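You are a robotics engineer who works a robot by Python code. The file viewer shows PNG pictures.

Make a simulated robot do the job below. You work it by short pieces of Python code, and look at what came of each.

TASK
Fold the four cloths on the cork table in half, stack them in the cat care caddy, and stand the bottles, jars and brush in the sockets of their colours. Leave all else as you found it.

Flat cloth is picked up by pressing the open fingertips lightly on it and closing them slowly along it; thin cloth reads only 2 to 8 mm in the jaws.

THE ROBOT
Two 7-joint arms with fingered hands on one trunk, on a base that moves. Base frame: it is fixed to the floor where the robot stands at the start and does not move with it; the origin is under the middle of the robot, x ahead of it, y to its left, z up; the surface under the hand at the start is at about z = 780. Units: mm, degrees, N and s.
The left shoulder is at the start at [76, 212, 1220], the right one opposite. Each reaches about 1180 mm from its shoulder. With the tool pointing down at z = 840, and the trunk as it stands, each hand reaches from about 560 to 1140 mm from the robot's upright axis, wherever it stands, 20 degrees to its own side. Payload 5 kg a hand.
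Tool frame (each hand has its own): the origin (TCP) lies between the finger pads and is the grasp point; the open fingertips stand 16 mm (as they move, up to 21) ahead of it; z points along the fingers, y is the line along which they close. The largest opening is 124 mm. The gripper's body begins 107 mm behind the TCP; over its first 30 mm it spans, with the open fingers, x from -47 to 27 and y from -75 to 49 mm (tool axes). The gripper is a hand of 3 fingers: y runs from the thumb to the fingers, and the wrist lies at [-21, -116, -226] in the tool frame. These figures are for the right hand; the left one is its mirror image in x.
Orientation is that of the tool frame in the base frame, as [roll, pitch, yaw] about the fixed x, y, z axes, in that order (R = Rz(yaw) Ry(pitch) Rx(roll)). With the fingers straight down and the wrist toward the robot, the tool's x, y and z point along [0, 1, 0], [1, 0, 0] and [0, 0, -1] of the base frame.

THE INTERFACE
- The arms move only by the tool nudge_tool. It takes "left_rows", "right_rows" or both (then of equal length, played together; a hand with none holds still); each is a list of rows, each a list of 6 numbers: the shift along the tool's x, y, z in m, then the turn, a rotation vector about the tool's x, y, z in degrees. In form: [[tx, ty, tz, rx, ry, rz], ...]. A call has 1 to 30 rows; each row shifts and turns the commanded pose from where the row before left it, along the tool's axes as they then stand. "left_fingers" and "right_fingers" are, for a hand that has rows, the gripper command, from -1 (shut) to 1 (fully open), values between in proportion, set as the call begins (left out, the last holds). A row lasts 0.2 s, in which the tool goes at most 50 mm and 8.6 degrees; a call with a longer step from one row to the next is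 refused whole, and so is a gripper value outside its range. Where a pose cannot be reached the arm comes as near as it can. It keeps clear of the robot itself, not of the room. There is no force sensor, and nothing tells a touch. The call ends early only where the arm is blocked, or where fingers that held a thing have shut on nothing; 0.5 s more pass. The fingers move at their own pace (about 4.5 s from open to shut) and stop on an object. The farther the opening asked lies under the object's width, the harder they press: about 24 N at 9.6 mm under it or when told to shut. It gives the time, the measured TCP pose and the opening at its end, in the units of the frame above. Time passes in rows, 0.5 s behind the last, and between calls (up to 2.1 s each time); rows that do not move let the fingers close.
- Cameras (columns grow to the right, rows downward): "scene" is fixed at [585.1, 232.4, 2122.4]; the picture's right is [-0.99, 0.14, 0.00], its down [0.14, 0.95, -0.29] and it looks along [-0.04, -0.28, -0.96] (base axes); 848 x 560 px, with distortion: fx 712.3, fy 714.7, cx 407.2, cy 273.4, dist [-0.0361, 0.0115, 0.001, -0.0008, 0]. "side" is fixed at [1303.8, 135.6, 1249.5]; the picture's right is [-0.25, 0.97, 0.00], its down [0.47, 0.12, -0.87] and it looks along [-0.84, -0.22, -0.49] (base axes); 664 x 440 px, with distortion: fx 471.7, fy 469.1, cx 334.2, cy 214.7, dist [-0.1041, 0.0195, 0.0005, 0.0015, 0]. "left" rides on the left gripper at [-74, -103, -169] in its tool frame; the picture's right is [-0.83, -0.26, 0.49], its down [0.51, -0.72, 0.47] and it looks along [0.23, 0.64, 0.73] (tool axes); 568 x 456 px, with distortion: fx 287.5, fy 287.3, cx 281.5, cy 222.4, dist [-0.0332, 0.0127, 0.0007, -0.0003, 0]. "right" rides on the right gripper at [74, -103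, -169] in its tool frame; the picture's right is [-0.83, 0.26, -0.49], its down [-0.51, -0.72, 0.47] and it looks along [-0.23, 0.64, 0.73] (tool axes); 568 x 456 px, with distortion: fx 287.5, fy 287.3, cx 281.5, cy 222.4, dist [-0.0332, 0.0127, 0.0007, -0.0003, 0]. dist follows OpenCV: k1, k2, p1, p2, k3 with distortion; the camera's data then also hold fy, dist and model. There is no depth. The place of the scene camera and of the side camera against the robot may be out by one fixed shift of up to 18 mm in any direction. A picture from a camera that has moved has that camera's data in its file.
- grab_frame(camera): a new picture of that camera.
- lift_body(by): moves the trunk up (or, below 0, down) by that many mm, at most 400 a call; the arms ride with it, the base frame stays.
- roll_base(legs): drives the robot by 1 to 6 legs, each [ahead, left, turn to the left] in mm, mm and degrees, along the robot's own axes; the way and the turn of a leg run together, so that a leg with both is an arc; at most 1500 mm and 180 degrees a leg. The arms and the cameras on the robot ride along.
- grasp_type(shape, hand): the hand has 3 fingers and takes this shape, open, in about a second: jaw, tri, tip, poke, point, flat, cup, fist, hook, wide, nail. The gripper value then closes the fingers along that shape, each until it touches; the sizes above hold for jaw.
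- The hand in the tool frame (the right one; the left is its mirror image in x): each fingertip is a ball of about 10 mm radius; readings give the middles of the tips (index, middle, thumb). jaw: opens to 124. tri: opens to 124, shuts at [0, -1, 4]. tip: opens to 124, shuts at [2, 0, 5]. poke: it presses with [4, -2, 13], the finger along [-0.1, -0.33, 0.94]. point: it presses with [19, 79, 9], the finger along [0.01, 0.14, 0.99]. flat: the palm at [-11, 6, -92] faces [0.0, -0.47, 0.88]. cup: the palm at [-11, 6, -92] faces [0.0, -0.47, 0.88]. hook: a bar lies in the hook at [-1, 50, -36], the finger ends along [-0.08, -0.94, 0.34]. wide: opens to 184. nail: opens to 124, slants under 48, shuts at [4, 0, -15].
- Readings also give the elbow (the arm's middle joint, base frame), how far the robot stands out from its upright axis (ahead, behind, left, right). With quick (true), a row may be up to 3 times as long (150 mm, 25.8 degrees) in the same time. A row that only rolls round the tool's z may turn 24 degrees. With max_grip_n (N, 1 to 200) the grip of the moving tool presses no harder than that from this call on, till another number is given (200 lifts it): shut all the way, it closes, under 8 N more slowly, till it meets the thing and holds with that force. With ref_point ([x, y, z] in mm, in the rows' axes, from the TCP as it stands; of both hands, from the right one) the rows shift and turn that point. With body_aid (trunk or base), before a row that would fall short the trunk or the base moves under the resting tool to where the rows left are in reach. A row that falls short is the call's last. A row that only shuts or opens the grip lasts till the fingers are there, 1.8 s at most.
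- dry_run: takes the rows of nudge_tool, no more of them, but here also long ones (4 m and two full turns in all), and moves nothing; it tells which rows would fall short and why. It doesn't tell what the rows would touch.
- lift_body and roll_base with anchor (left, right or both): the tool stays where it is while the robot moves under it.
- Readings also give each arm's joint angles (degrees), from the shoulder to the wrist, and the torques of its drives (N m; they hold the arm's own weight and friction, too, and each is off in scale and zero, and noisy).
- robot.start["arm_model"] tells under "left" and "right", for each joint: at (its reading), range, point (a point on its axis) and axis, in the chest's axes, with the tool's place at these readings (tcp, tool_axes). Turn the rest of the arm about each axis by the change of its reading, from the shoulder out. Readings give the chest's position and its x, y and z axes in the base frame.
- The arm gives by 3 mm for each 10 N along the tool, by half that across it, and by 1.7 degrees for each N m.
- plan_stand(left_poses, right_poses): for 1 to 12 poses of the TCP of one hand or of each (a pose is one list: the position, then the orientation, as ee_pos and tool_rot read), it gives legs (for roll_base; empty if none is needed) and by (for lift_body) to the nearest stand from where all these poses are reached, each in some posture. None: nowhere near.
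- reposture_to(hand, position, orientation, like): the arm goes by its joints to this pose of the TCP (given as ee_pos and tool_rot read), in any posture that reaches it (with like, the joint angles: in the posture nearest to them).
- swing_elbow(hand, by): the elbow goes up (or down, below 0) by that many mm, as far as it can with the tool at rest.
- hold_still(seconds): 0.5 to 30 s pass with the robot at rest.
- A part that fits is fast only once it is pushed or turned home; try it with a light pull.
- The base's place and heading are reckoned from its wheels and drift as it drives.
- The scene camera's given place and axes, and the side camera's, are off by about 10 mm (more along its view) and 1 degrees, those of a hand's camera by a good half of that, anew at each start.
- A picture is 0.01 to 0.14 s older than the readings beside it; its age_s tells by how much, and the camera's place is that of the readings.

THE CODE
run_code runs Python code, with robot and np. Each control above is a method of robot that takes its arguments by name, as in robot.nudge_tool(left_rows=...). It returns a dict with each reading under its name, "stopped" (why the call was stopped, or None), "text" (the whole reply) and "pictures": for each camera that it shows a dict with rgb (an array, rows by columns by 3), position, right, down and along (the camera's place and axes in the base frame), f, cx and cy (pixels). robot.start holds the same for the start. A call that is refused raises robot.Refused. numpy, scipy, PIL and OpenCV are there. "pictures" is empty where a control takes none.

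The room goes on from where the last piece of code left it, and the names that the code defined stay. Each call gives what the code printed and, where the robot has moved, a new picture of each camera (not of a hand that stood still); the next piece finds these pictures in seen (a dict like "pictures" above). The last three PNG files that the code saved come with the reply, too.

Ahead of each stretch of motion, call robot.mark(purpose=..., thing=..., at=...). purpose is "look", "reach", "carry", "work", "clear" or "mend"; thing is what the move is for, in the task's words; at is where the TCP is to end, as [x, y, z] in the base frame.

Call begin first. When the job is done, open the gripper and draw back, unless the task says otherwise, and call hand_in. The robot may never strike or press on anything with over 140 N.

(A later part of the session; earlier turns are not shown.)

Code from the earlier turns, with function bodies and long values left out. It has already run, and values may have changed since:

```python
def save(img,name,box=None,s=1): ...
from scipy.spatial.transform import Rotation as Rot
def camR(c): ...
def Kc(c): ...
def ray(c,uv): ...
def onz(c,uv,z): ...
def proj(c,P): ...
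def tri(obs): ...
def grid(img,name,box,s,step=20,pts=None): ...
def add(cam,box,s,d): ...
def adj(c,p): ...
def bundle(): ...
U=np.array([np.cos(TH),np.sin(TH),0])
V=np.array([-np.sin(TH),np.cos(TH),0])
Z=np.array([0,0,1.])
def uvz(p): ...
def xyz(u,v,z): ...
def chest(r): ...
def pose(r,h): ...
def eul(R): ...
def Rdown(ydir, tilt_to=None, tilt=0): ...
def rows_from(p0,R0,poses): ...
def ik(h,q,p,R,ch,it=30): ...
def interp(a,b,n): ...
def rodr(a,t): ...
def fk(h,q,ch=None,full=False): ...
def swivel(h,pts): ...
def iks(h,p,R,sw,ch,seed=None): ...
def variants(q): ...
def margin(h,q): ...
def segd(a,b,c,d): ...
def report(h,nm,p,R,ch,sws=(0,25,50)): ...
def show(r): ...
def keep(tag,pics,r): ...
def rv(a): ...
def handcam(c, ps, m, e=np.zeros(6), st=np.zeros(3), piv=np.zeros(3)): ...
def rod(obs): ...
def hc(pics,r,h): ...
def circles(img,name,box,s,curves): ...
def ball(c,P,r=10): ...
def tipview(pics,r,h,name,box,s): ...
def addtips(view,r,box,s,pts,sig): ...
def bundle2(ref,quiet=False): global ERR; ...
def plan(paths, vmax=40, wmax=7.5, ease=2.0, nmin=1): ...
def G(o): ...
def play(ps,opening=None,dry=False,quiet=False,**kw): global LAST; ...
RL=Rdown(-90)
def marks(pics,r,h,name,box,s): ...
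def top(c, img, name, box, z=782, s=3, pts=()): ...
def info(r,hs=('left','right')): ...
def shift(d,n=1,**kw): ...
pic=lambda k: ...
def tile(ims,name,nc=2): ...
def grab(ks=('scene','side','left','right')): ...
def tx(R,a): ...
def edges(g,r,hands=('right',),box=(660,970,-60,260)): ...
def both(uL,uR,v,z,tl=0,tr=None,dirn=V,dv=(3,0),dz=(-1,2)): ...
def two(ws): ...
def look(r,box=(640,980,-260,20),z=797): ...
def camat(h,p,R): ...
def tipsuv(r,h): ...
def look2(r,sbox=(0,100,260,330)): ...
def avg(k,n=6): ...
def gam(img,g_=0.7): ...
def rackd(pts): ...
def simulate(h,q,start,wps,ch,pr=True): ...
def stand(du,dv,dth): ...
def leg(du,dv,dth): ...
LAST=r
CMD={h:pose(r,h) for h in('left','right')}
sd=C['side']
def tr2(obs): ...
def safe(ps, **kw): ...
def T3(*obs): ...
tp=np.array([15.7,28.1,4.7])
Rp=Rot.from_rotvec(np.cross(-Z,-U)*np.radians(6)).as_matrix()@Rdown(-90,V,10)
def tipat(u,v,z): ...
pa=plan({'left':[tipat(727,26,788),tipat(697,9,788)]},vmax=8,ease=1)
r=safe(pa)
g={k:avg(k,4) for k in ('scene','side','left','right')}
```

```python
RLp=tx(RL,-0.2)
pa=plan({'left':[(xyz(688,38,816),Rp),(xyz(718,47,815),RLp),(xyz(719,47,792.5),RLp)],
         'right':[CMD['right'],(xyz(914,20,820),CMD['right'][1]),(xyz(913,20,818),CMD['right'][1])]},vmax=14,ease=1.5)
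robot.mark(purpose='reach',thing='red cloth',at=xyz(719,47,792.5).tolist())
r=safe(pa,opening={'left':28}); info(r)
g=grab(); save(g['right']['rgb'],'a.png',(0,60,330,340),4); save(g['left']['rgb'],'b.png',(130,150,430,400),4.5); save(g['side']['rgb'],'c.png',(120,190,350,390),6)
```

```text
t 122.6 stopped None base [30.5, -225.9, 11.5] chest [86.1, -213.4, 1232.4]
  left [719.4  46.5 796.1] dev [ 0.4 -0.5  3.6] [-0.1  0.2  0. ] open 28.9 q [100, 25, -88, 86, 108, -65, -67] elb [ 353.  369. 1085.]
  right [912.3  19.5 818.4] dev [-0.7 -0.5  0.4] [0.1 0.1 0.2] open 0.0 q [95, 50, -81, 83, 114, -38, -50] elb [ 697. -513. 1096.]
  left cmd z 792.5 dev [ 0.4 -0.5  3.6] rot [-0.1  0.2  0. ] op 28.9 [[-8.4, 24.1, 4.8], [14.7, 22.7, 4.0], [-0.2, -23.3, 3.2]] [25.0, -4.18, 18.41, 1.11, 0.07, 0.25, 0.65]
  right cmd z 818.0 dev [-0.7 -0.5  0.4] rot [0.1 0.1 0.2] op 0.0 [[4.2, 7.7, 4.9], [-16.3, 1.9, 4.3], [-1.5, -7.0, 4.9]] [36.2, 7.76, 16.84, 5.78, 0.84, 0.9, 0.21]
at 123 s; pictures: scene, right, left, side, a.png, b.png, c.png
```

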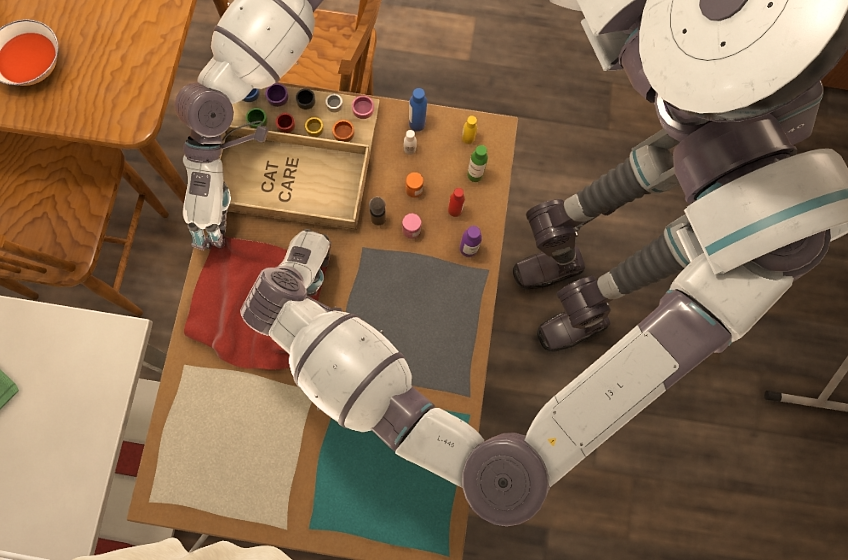

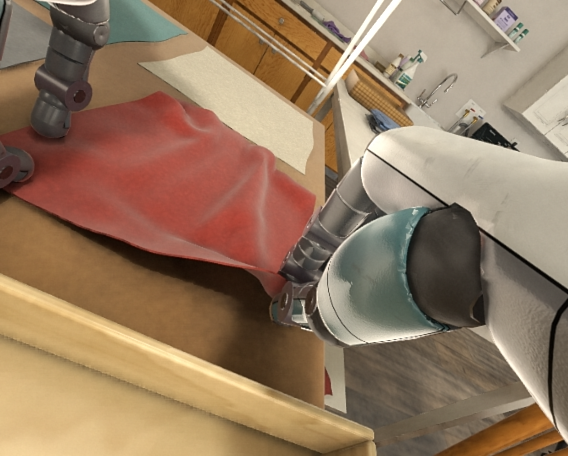

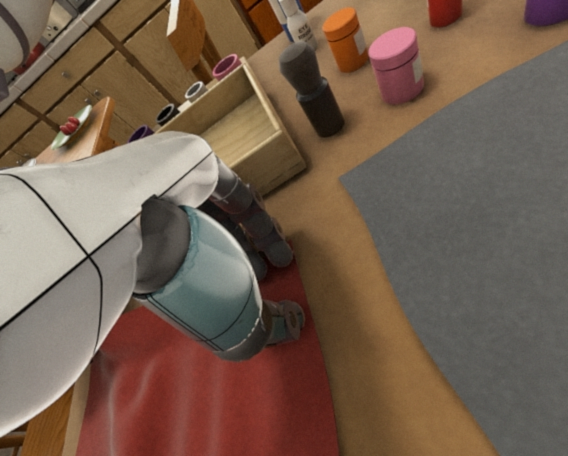

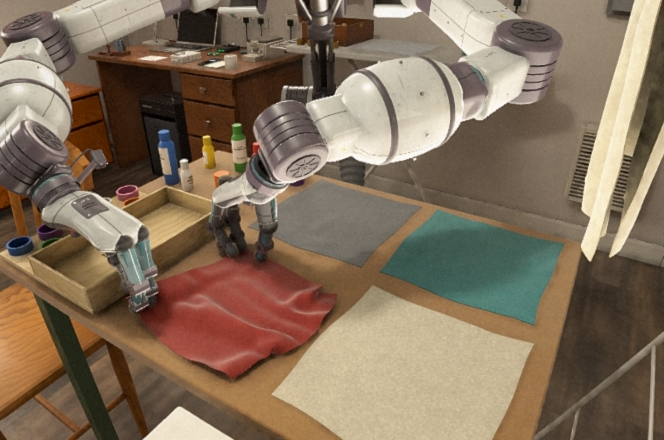

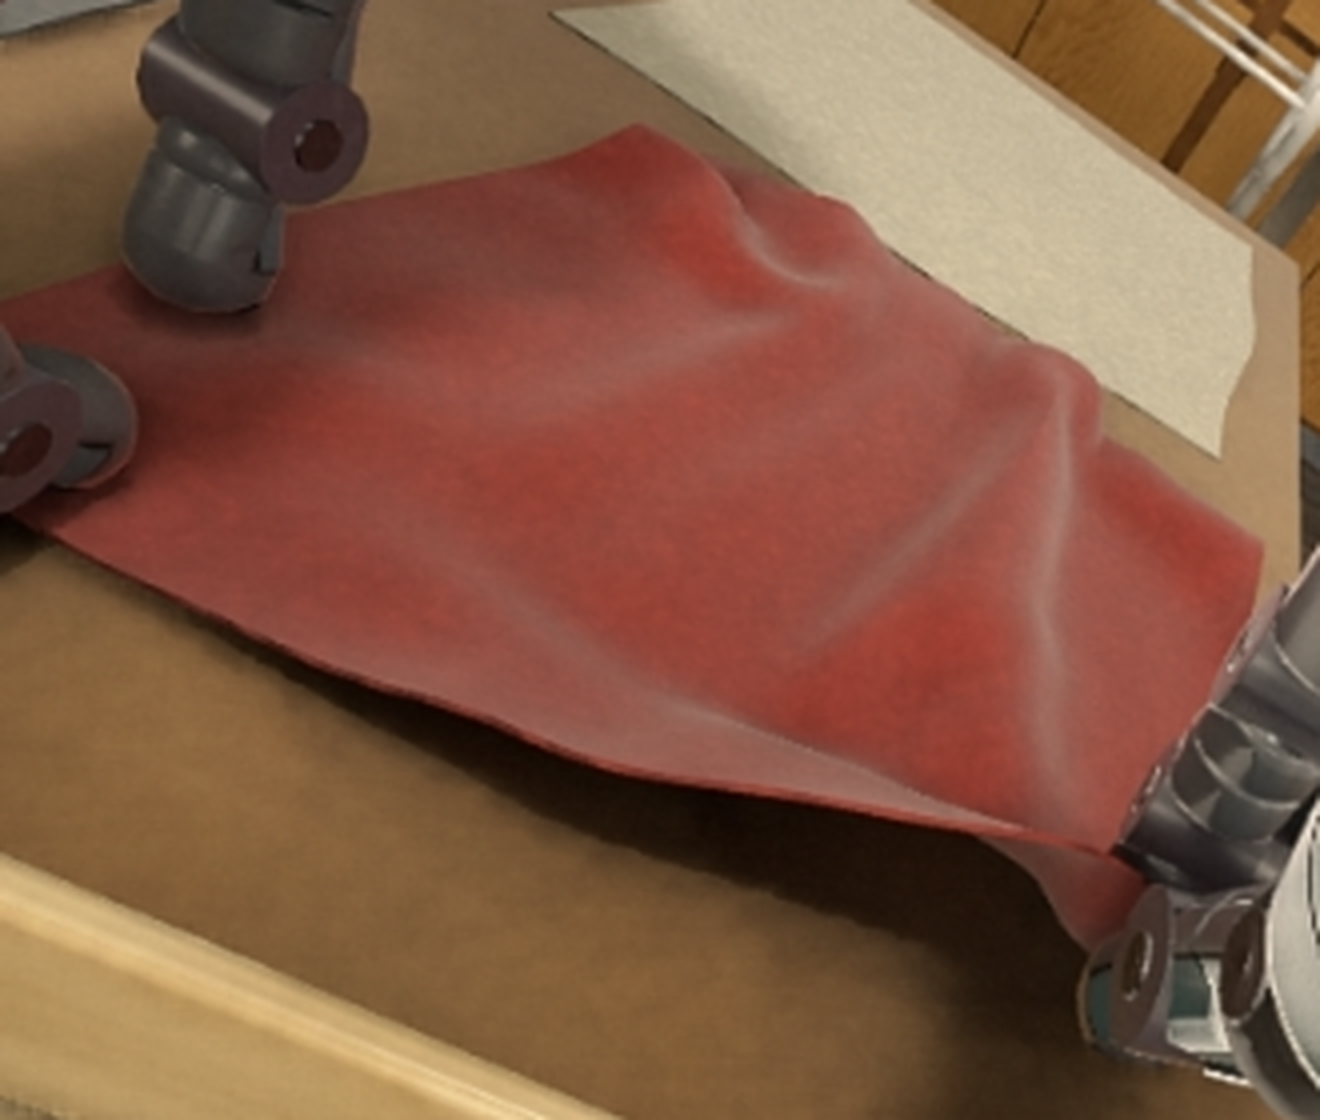

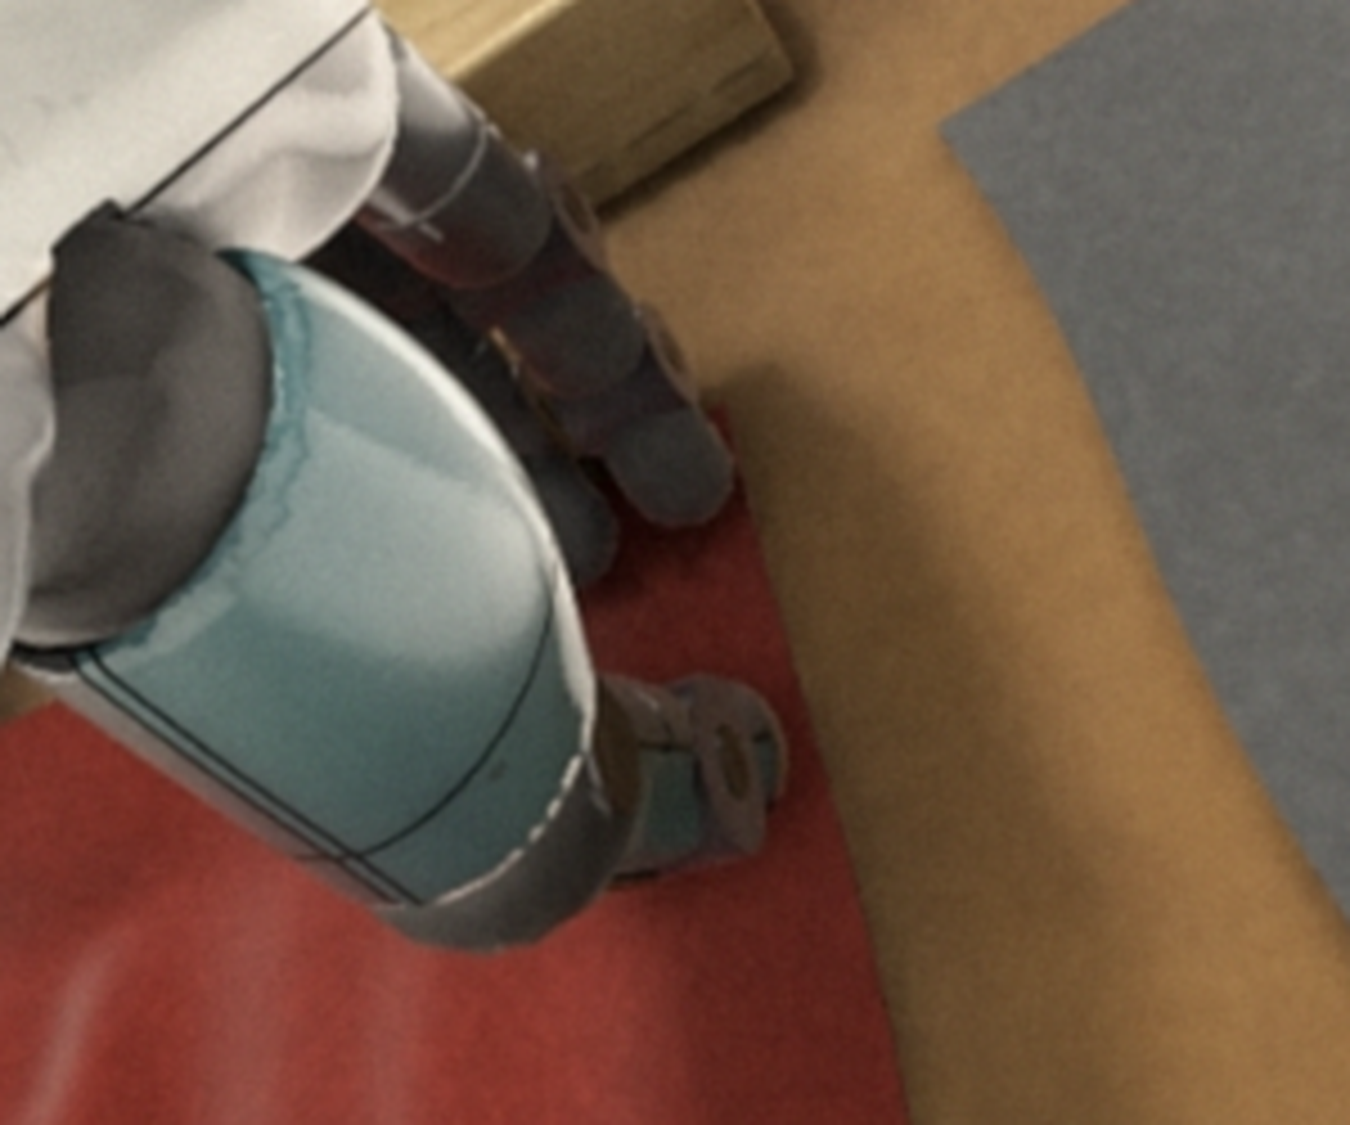

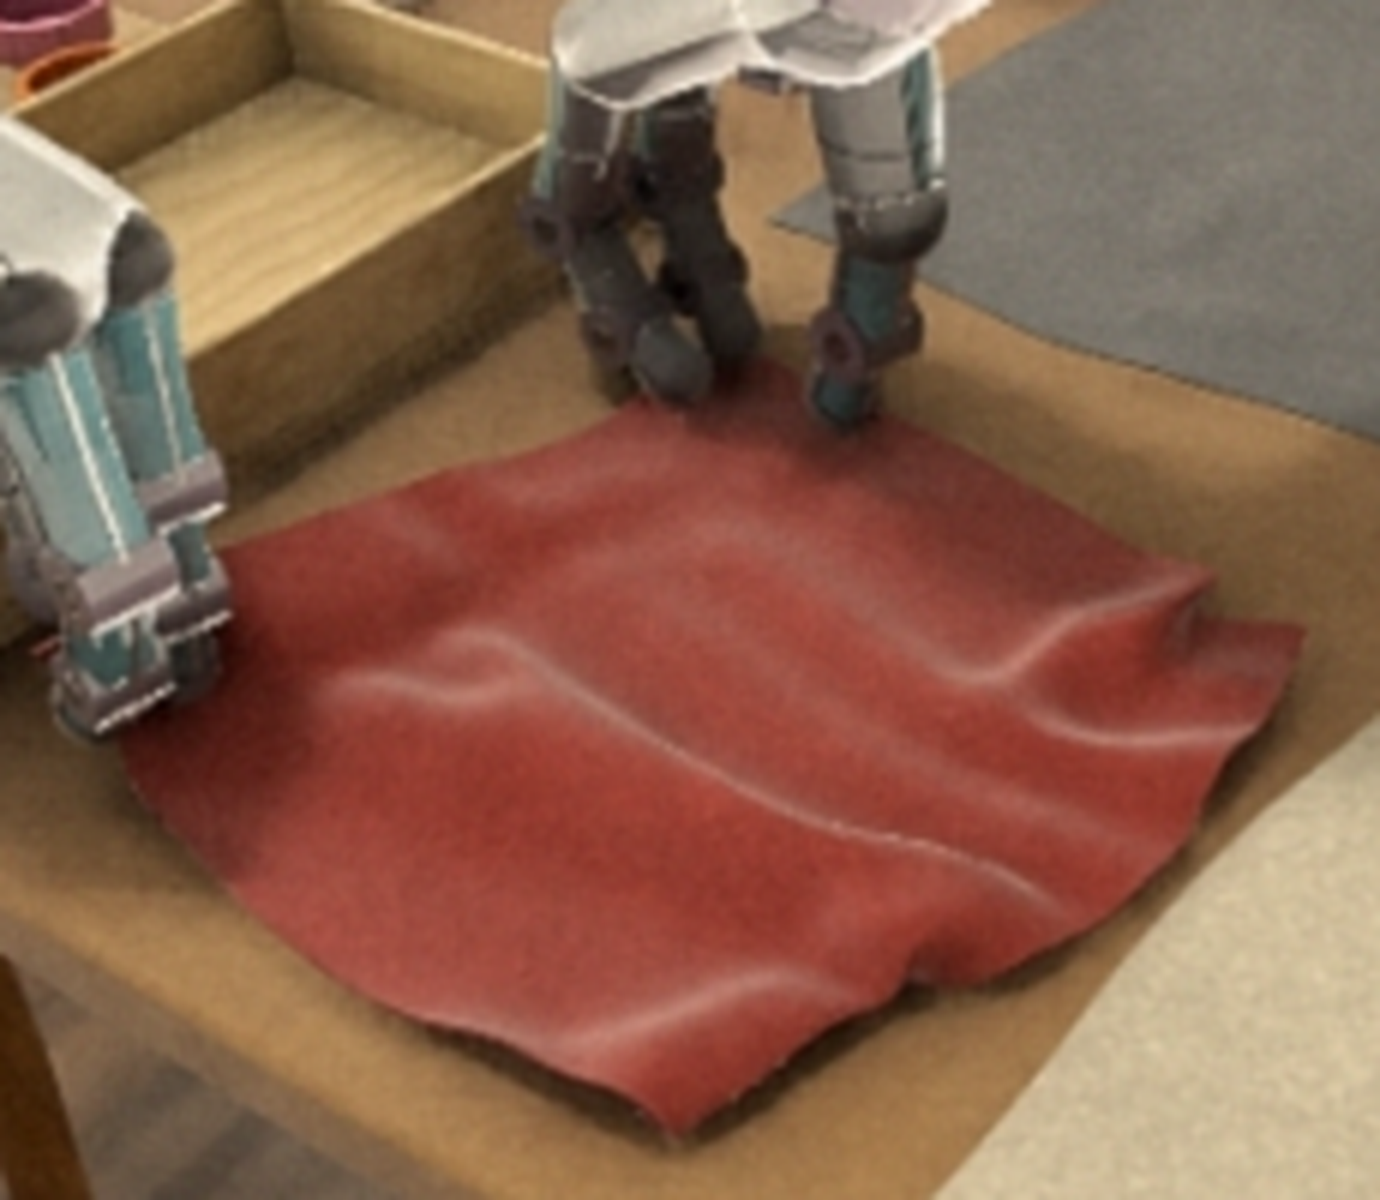

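```python
RLq=tx(RL,-1.2)
robot.mark(purpose='reach',thing='red cloth',at=xyz(719,47,792).tolist())
r=safe({'left':[(xyz(719,47,792),RLq)]*8},opening={'left':0}); info(r,('left',))
g=grab(); save(g['right']['rgb'],'a.png',(0,60,330,340),4); save(g['left']['rgb'],'b.png',(130,150,430,400),4.5); save(g['side']['rgb'],'c.png',(120,190,350,390),6)
```

```text
t 124.8 stopped None base [30.6, -225.9, 11.5] chest [86.5, -213.1, 1232.2]
  left [719.5  48.1 794.9] dev [0.5 1.1 2.9] [ 0.1 -0.1 -0.1] open 0.0 q [100, 25, -88, 85, 109, -65, -68] elb [ 352.  370. 1082.]
  right [912.7  19.7 818.5] dev [-0.3 -0.3  0.5] [0.1 0.  0.2] open 0.0 q [95, 50, -81, 83, 114, -38, -50] elb [ 697. -513. 1096.]
  left cmd z 792.0 dev [0.5 1.1 2.9] rot [ 0.1 -0.1 -0.1] op 0.0 [[-8.1, -1.7, 3.1], [15.0, -1.5, 0.6], [1.3, -12.5, 1.2]] [24.95, -8.22, 19.62, 3.1, 1.13, 0.48, 0.69]
at 125 s; pictures: scene, left, side, a.png, b.png, c.png
```

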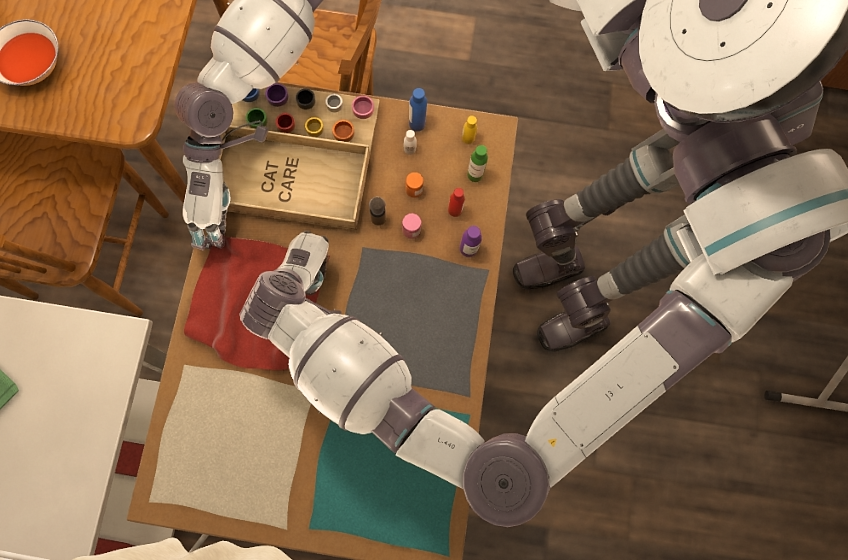

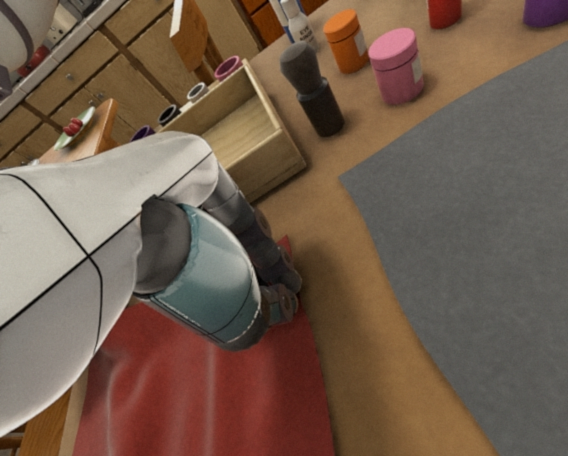

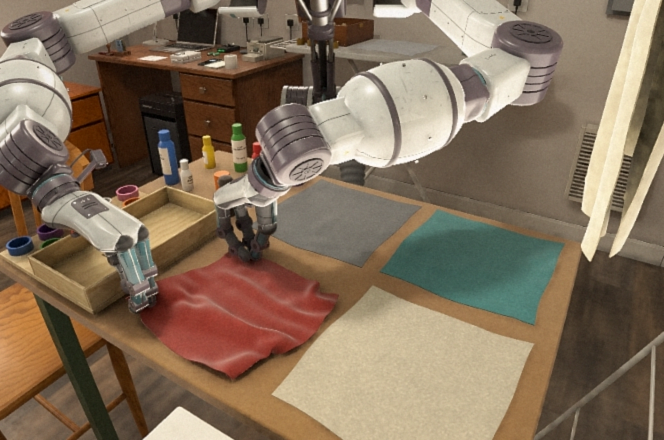

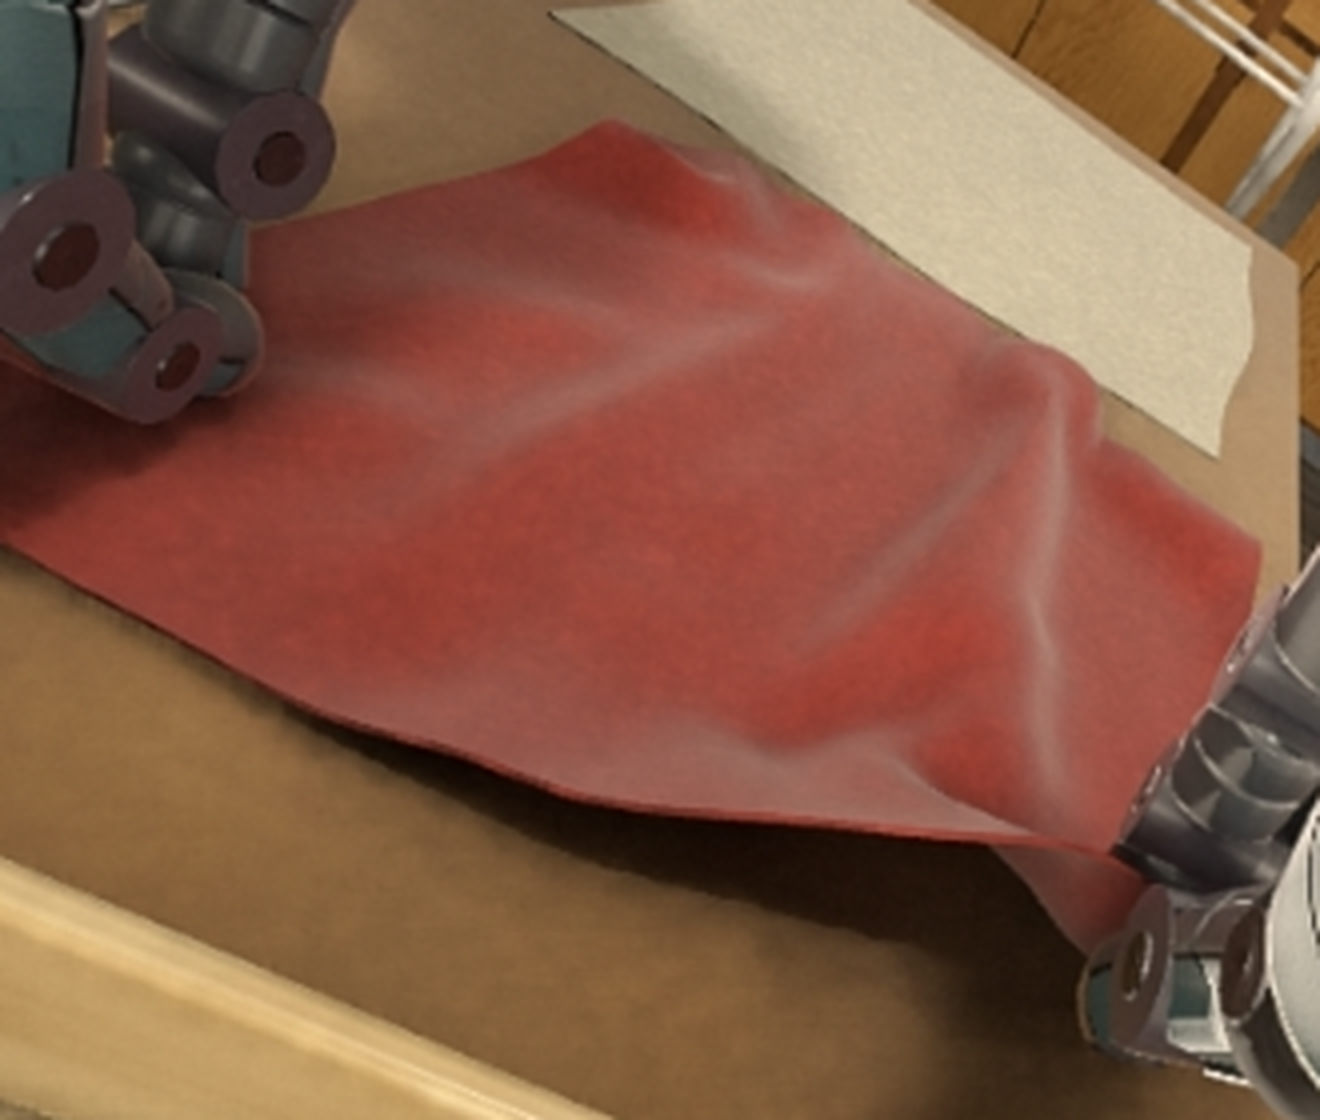

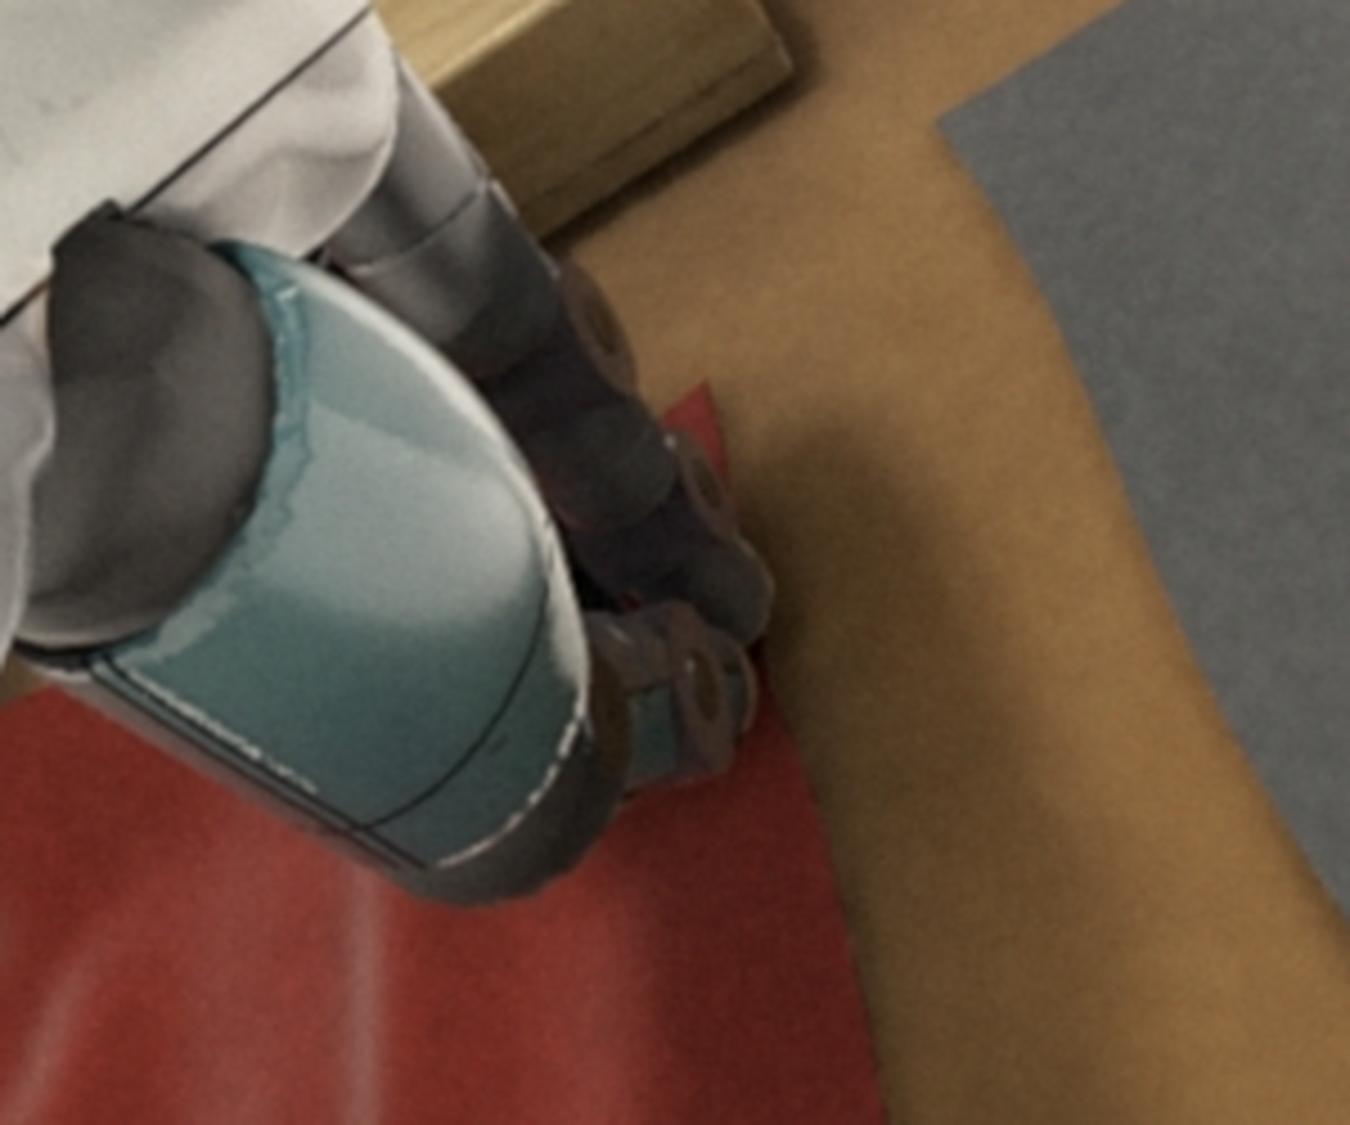

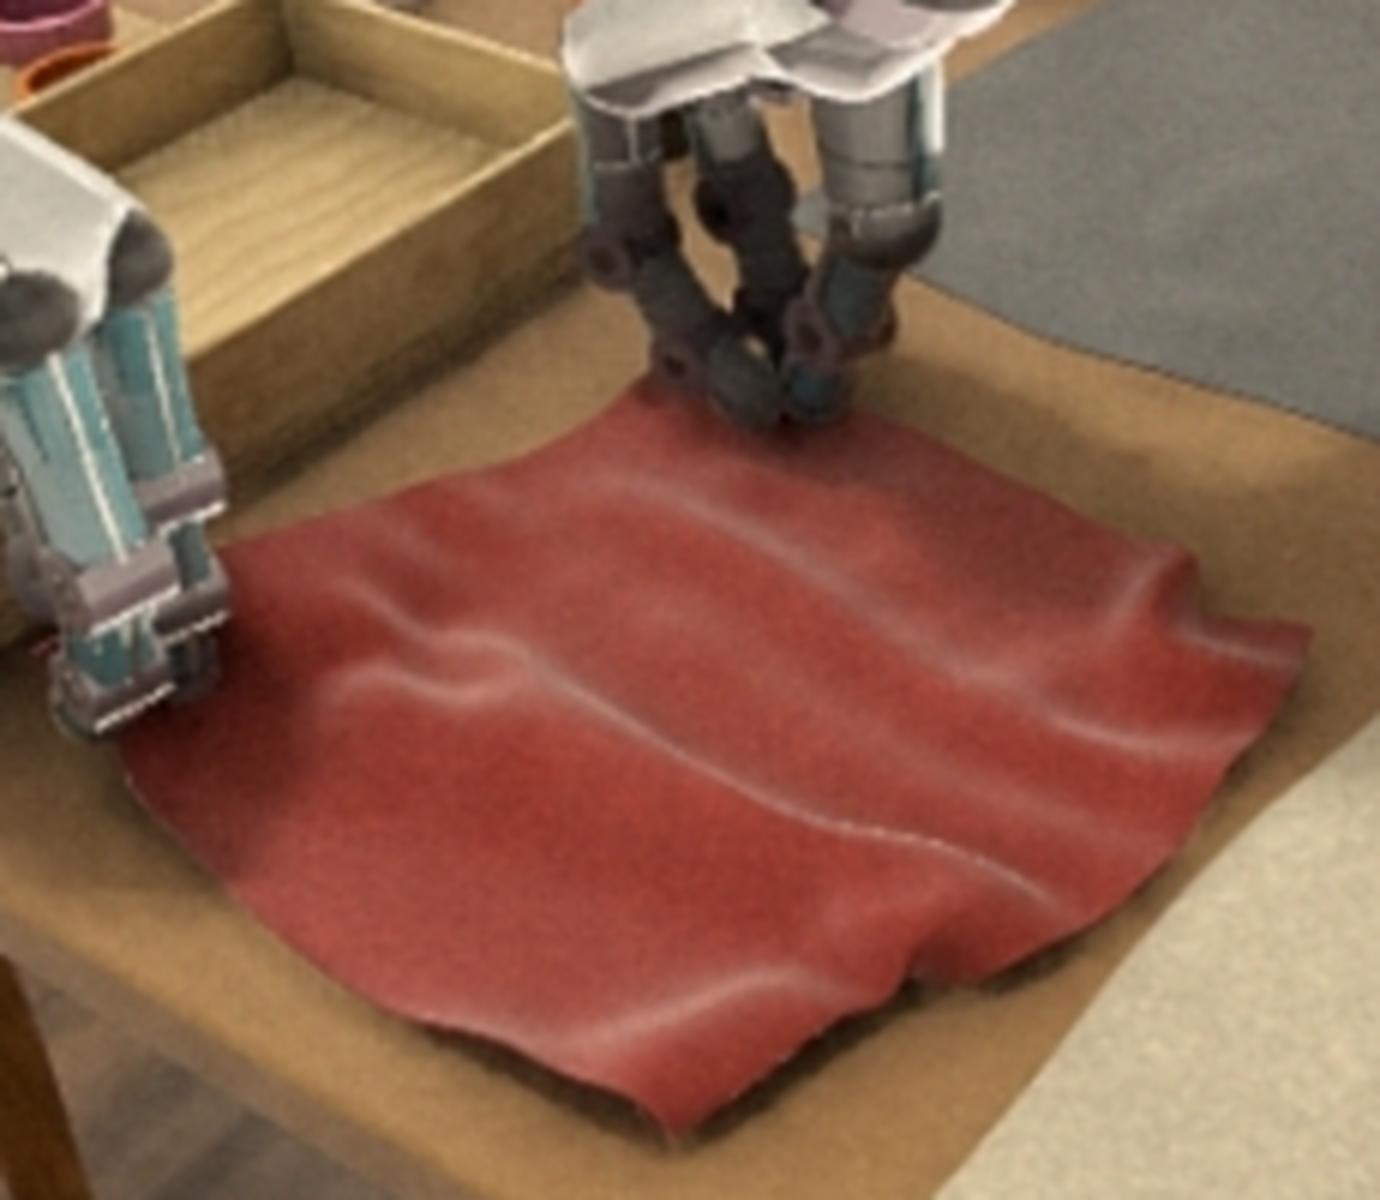

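```python
cl=hc(g,r,'left'); cr=hc(g,r,'right')
print('corner',uvz(onz(cl,(286.6,233.9),784)),'near edge',uvz(onz(cl,(310.5,320),784)),uvz(onz(cl,(326,400),784)))
print('right edge',uvz(onz(cr,(0,195),784)),uvz(onz(cr,(50,224),785)))
```

```text
corner [702.7   7.1 784. ] near edge [707.3  80.3 784. ] [713.9 125.6 784. ]
right edge [741.5  13.6 784. ] [771.3  10.4 785. ]
at 125 s; pictures: none, as the robot has not moved
```

```python
RLp=tx(RL,0.2)
robot.mark(purpose='mend',thing='red cloth',at=xyz(724,52,792).tolist())
W=[(xyz(720,48,800),RLp),(xyz(721,49,806),RLp)]
r=safe({'left':W+[(xyz(722,50,807),RLp),(xyz(723,51,807),RLp),(xyz(724,52,807),RLp),(xyz(724,52,807),RLp),(xyz(724,52,806),RLp),(xyz(724,52,805),RLp),(xyz(724,52,803),RLp),(xyz(724,52,799),RLp),(xyz(724,52,795),RLp),(xyz(724,52,792),RLp)]},opening={'left':50}); info(r,('left',))
g=grab(); save(g['right']['rgb'],'a.png',(0,60,330,340),3); save(g['left']['rgb'],'b.png',(130,150,430,400),3.5)
```

```text
t 127.6 stopped None base [30.5, -225.9, 11.5] chest [86.0, -213.3, 1232.4]
  left [724.2  51.3 796.4] dev [ 0.2 -0.7  4.4] [-0.3  0.3 -0.2] open 49.4 q [100, 25, -87, 85, 108, -66, -68] elb [ 355.  368. 1083.]
  right [912.3  19.6 818.8] dev [-0.7 -0.4  0.8] [0.1 0.  0.2] open 0.0 q [95, 50, -81, 83, 114, -38, -50] elb [ 697. -513. 1096.]
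  left cmd z 792.0 dev [ 0.2 -0.7  4.4] rot [-0.3  0.3 -0.2] op 49.4 [[-8.3, 34.5, 5.4], [16.4, 34.3, 5.1], [0.4, -35.1, 3.7]] [24.03, -5.48, 16.88, 2.38, 0.29, 0.17, 0.74]
at 128 s; pictures: scene, left, side, a.png, b.png
```

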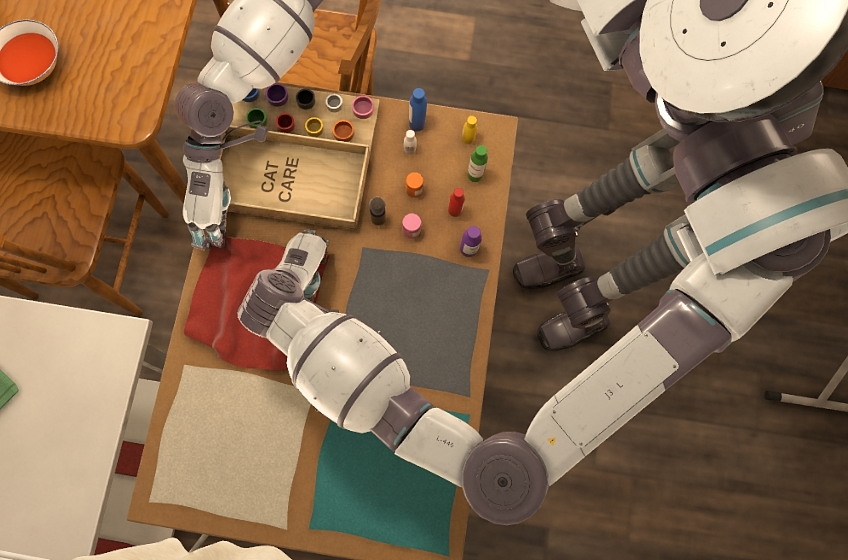

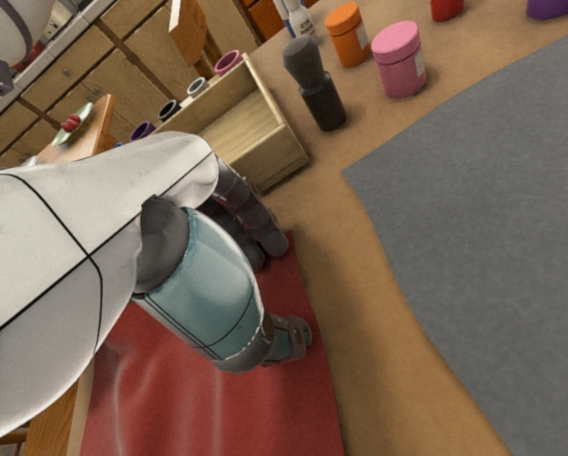

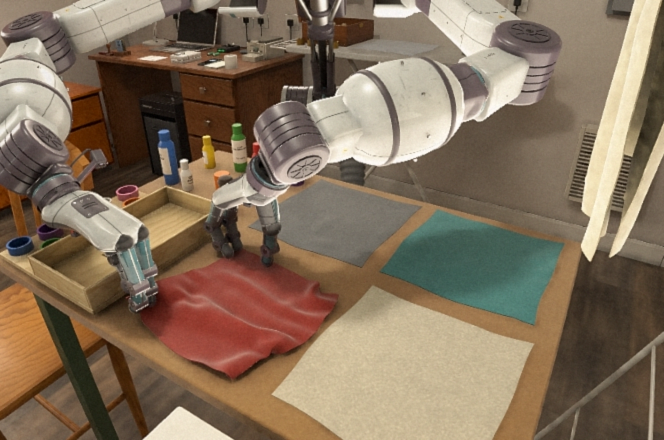

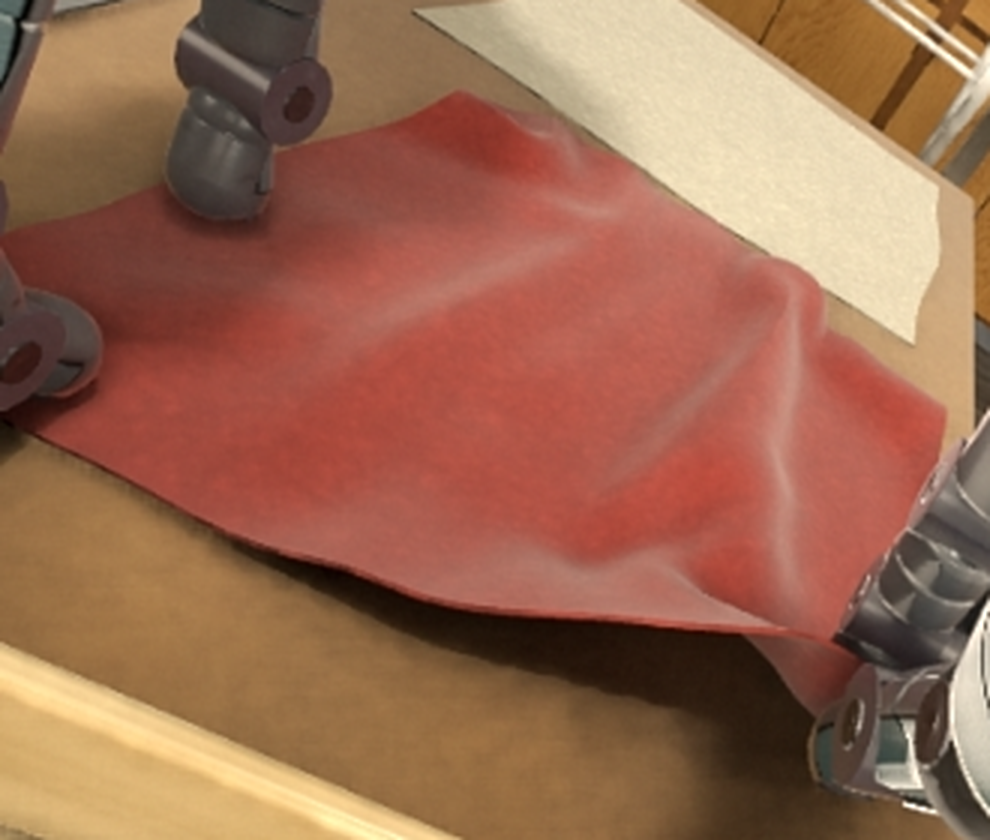

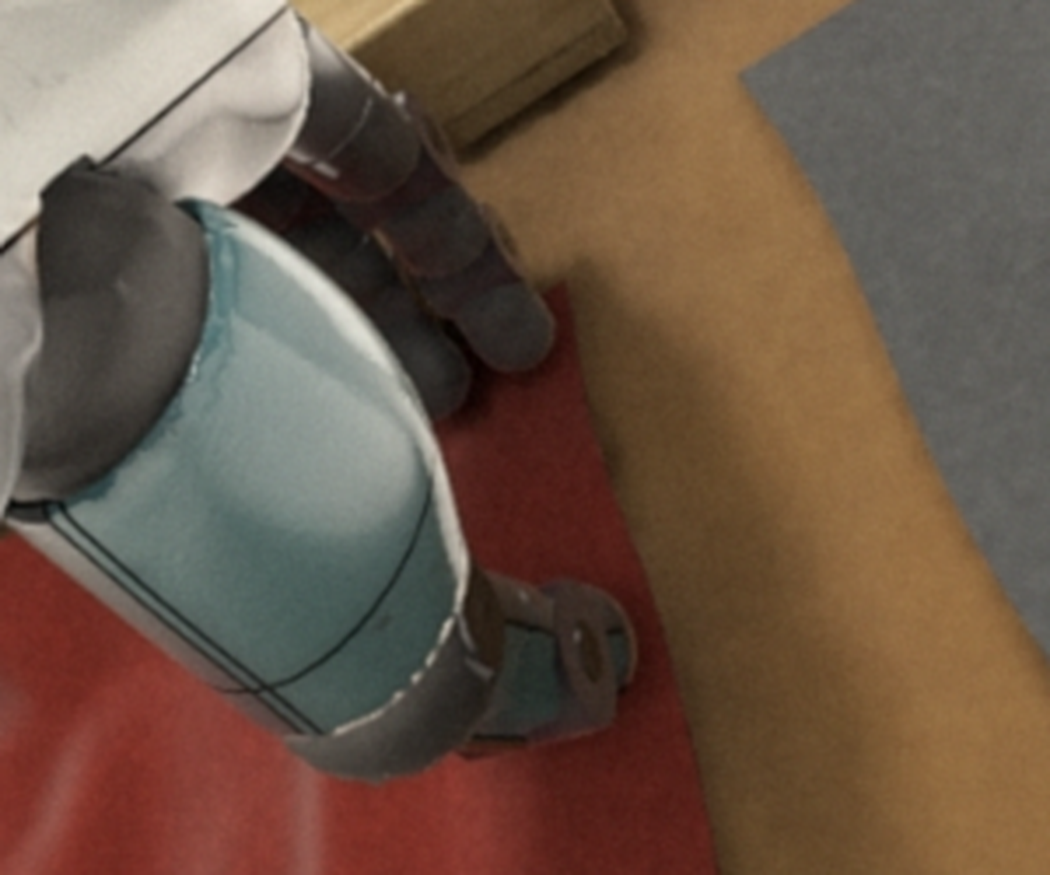

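```python
r=safe({'left':[CMD['left']]*5},opening={'left':16}); info(r,('left',))
g=grab(); save(g['right']['rgb'],'a.png',(0,60,330,340),3); save(g['left']['rgb'],'b.png',(130,150,430,400),3.5)
```

```text
t 130.0 stopped None base [30.6, -225.9, 11.5] chest [86.4, -213.5, 1232.3]
  left [724.5  50.3 795.4] dev [ 0.5 -1.7  3.4] [-0.3  0.3 -0.1] open 6.5 q [100, 25, -87, 84, 108, -66, -68] elb [ 355.  368. 1082.]
  right [912.7  19.4 818.4] dev [-0.3 -0.6  0.4] [0.1 0.  0.2] open 0.0 q [95, 50, -81, 83, 114, -38, -50] elb [ 697. -513. 1096.]
  left cmd z 792.0 dev [ 0.5 -1.7  3.4] rot [-0.3  0.3 -0.1] op 6.5 [[-9.8, 5.1, 3.8], [15.7, 6.0, 4.4], [0.1, -16.2, 2.3]] [25.63, -3.42, 17.67, 2.23, 0.16, 0.04, 0.68]
at 130 s; pictures: scene, left, side, a.png, b.png
```

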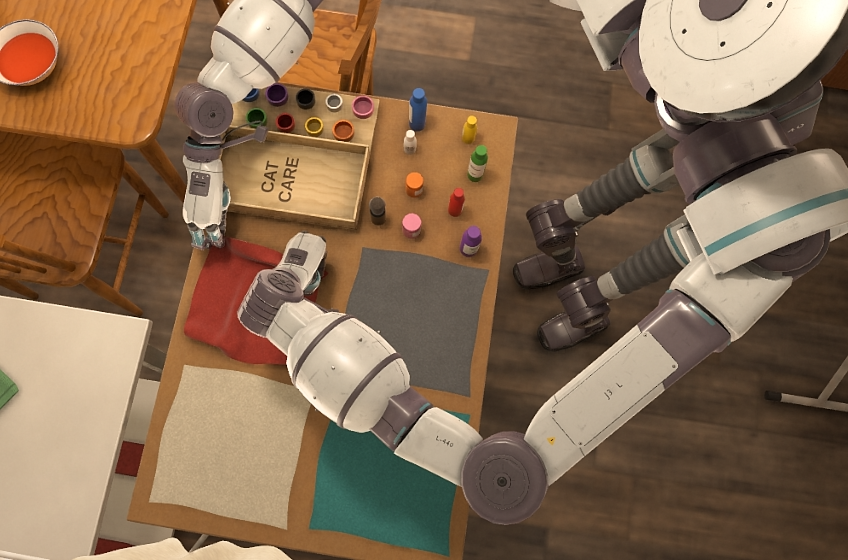

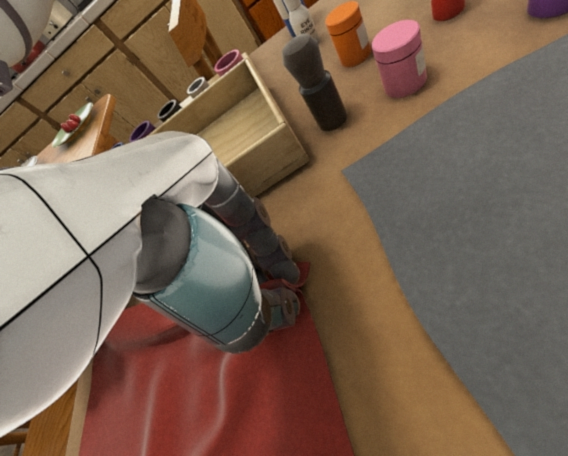

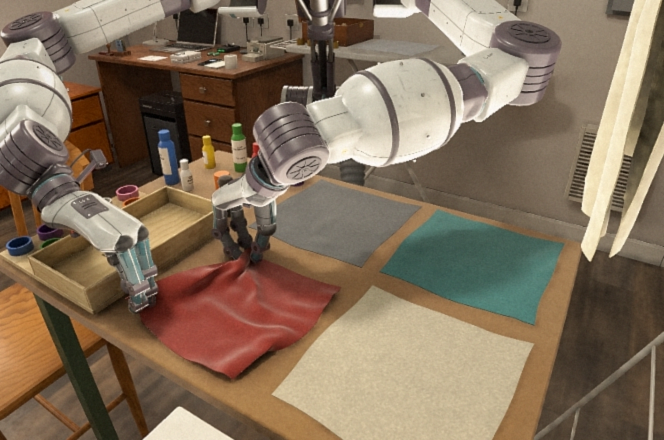

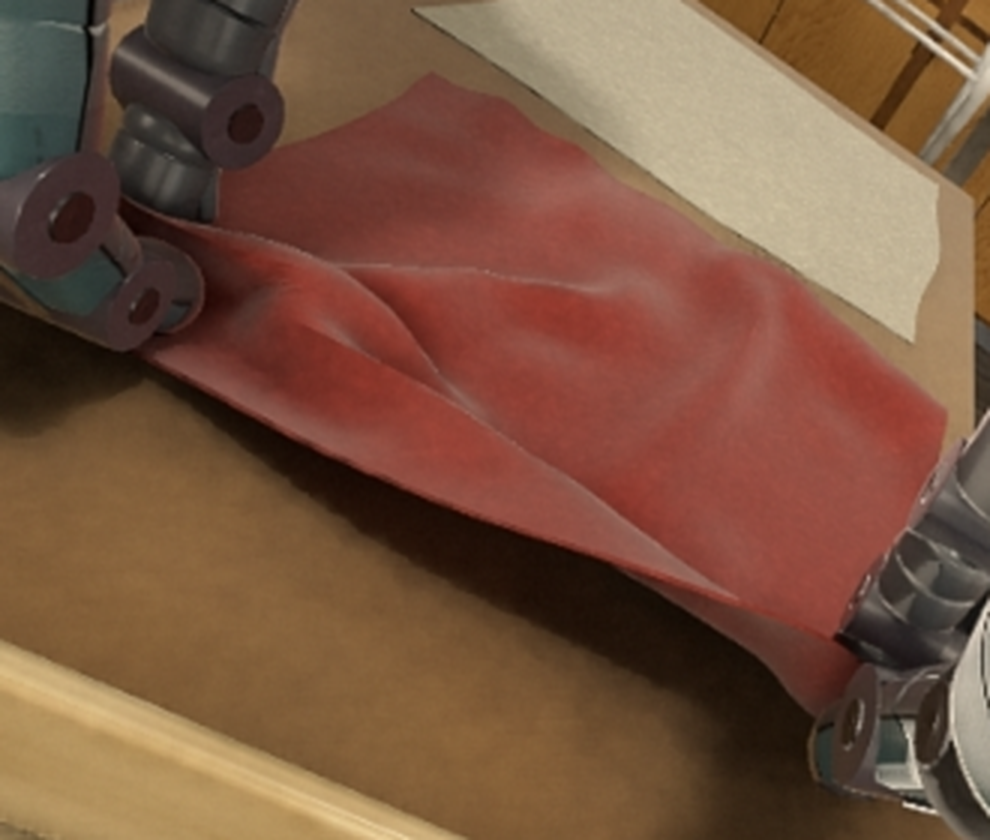

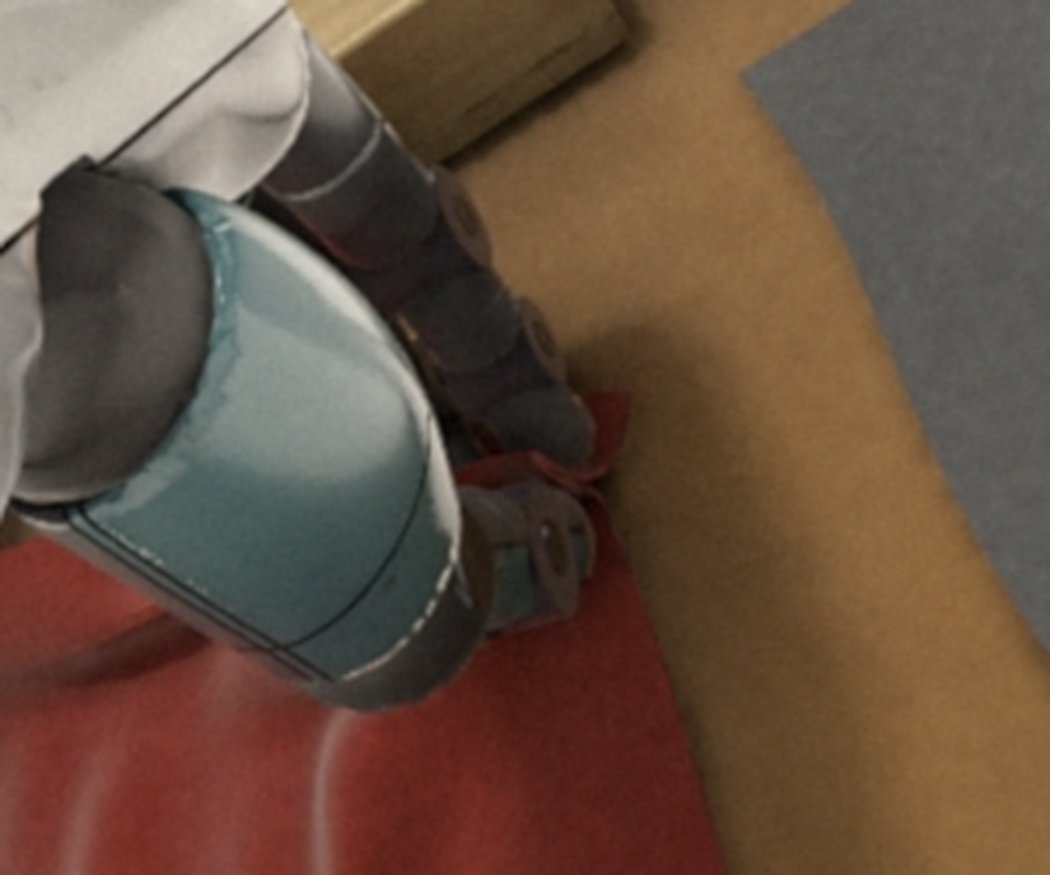

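```python
r=safe({'left':[CMD['left']]*3},opening={'left':0},quiet=True); info(r,('left',))
RRd=Rdown(90,V,15)
pR=[(xyz(913,5,862),RRd),(xyz(913,-50,912),RRd),(xyz(912,-130,925),RRd),(xyz(912,-212,897),RRd)]
pL=[(xyz(718,35,832),RL),(xyz(714,-27,879),RL),(xyz(713,-110,890),RL),(xyz(713,-190,863),RL)]
ps=plan({'left':pL,'right':pR},vmax=22)
print([round(np.linalg.norm(a[0]-b[0])) for a,b in zip(ps['left'],ps['right'])])
if play(ps,dry=True):
    robot.mark(purpose='work',thing='red cloth',at=xyz(713,-190,863).tolist())
    r=safe(ps); info(r); g=look(r,(640,980,-260,80))
```

```text
left cmd z 792.0 dev [ 1.  -1.6  3.9] rot [ 0.   0.1 -0.1] op 0.0 [[-10.8, 2.2, 4.0], [14.7, -0.3, 4.0], [-1.6, -13.8, 3.1]] [24.62, -4.2, 16.11, 1.37, 0.32, -0.47, 0.77]
[194, 197, 199, 201, 202, 203, 203, 203, 203, 203, 203, 203, 203, 203, 203, 203]
dry 16 every row is in reach
t 135.2 stopped None base [30.6, -225.9, 11.5] chest [87.0, -213.3, 1232.2]
  left [ 712.4 -190.7  863.5] dev [-0.6 -0.7  0.5] [-0.1 -0.2 -0.1] open 0.0 q [106, 8, -91, 92, 101, -58, -42] elb [ 455.  268. 1115.]
  right [ 912.  -212.2  897. ] dev [ 0.  -0.2  0. ] [-0.   0.   0.2] open 0.0 q [92, 74, -74, 93, 128, -48, -64] elb [ 611. -679. 1157.]
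  left cmd z 863.0 dev [-0.6 -0.7  0.5] rot [-0.1 -0.2 -0.1] op 0.0 [[-9.6, 3.2, 5.5], [14.7, -0.3, 4.0], [-1.6, -13.8, 3.1]] [25.71, -8.59, 22.42, 3.49, 0.81, 0.59, 0.69]
  right cmd z 897.0 dev [ 0.  -0.2  0. ] rot [-0.   0.   0.2] op 0.0 [[4.2, 7.7, 4.9], [-16.3, 1.9, 4.3], [-1.5, -7.0, 4.9]] [26.1, 14.67, 16.99, 3.69, 1.12, 0.56, 0.17]
at 136 s; pictures: scene, right, left, side, a.png, b.png
```

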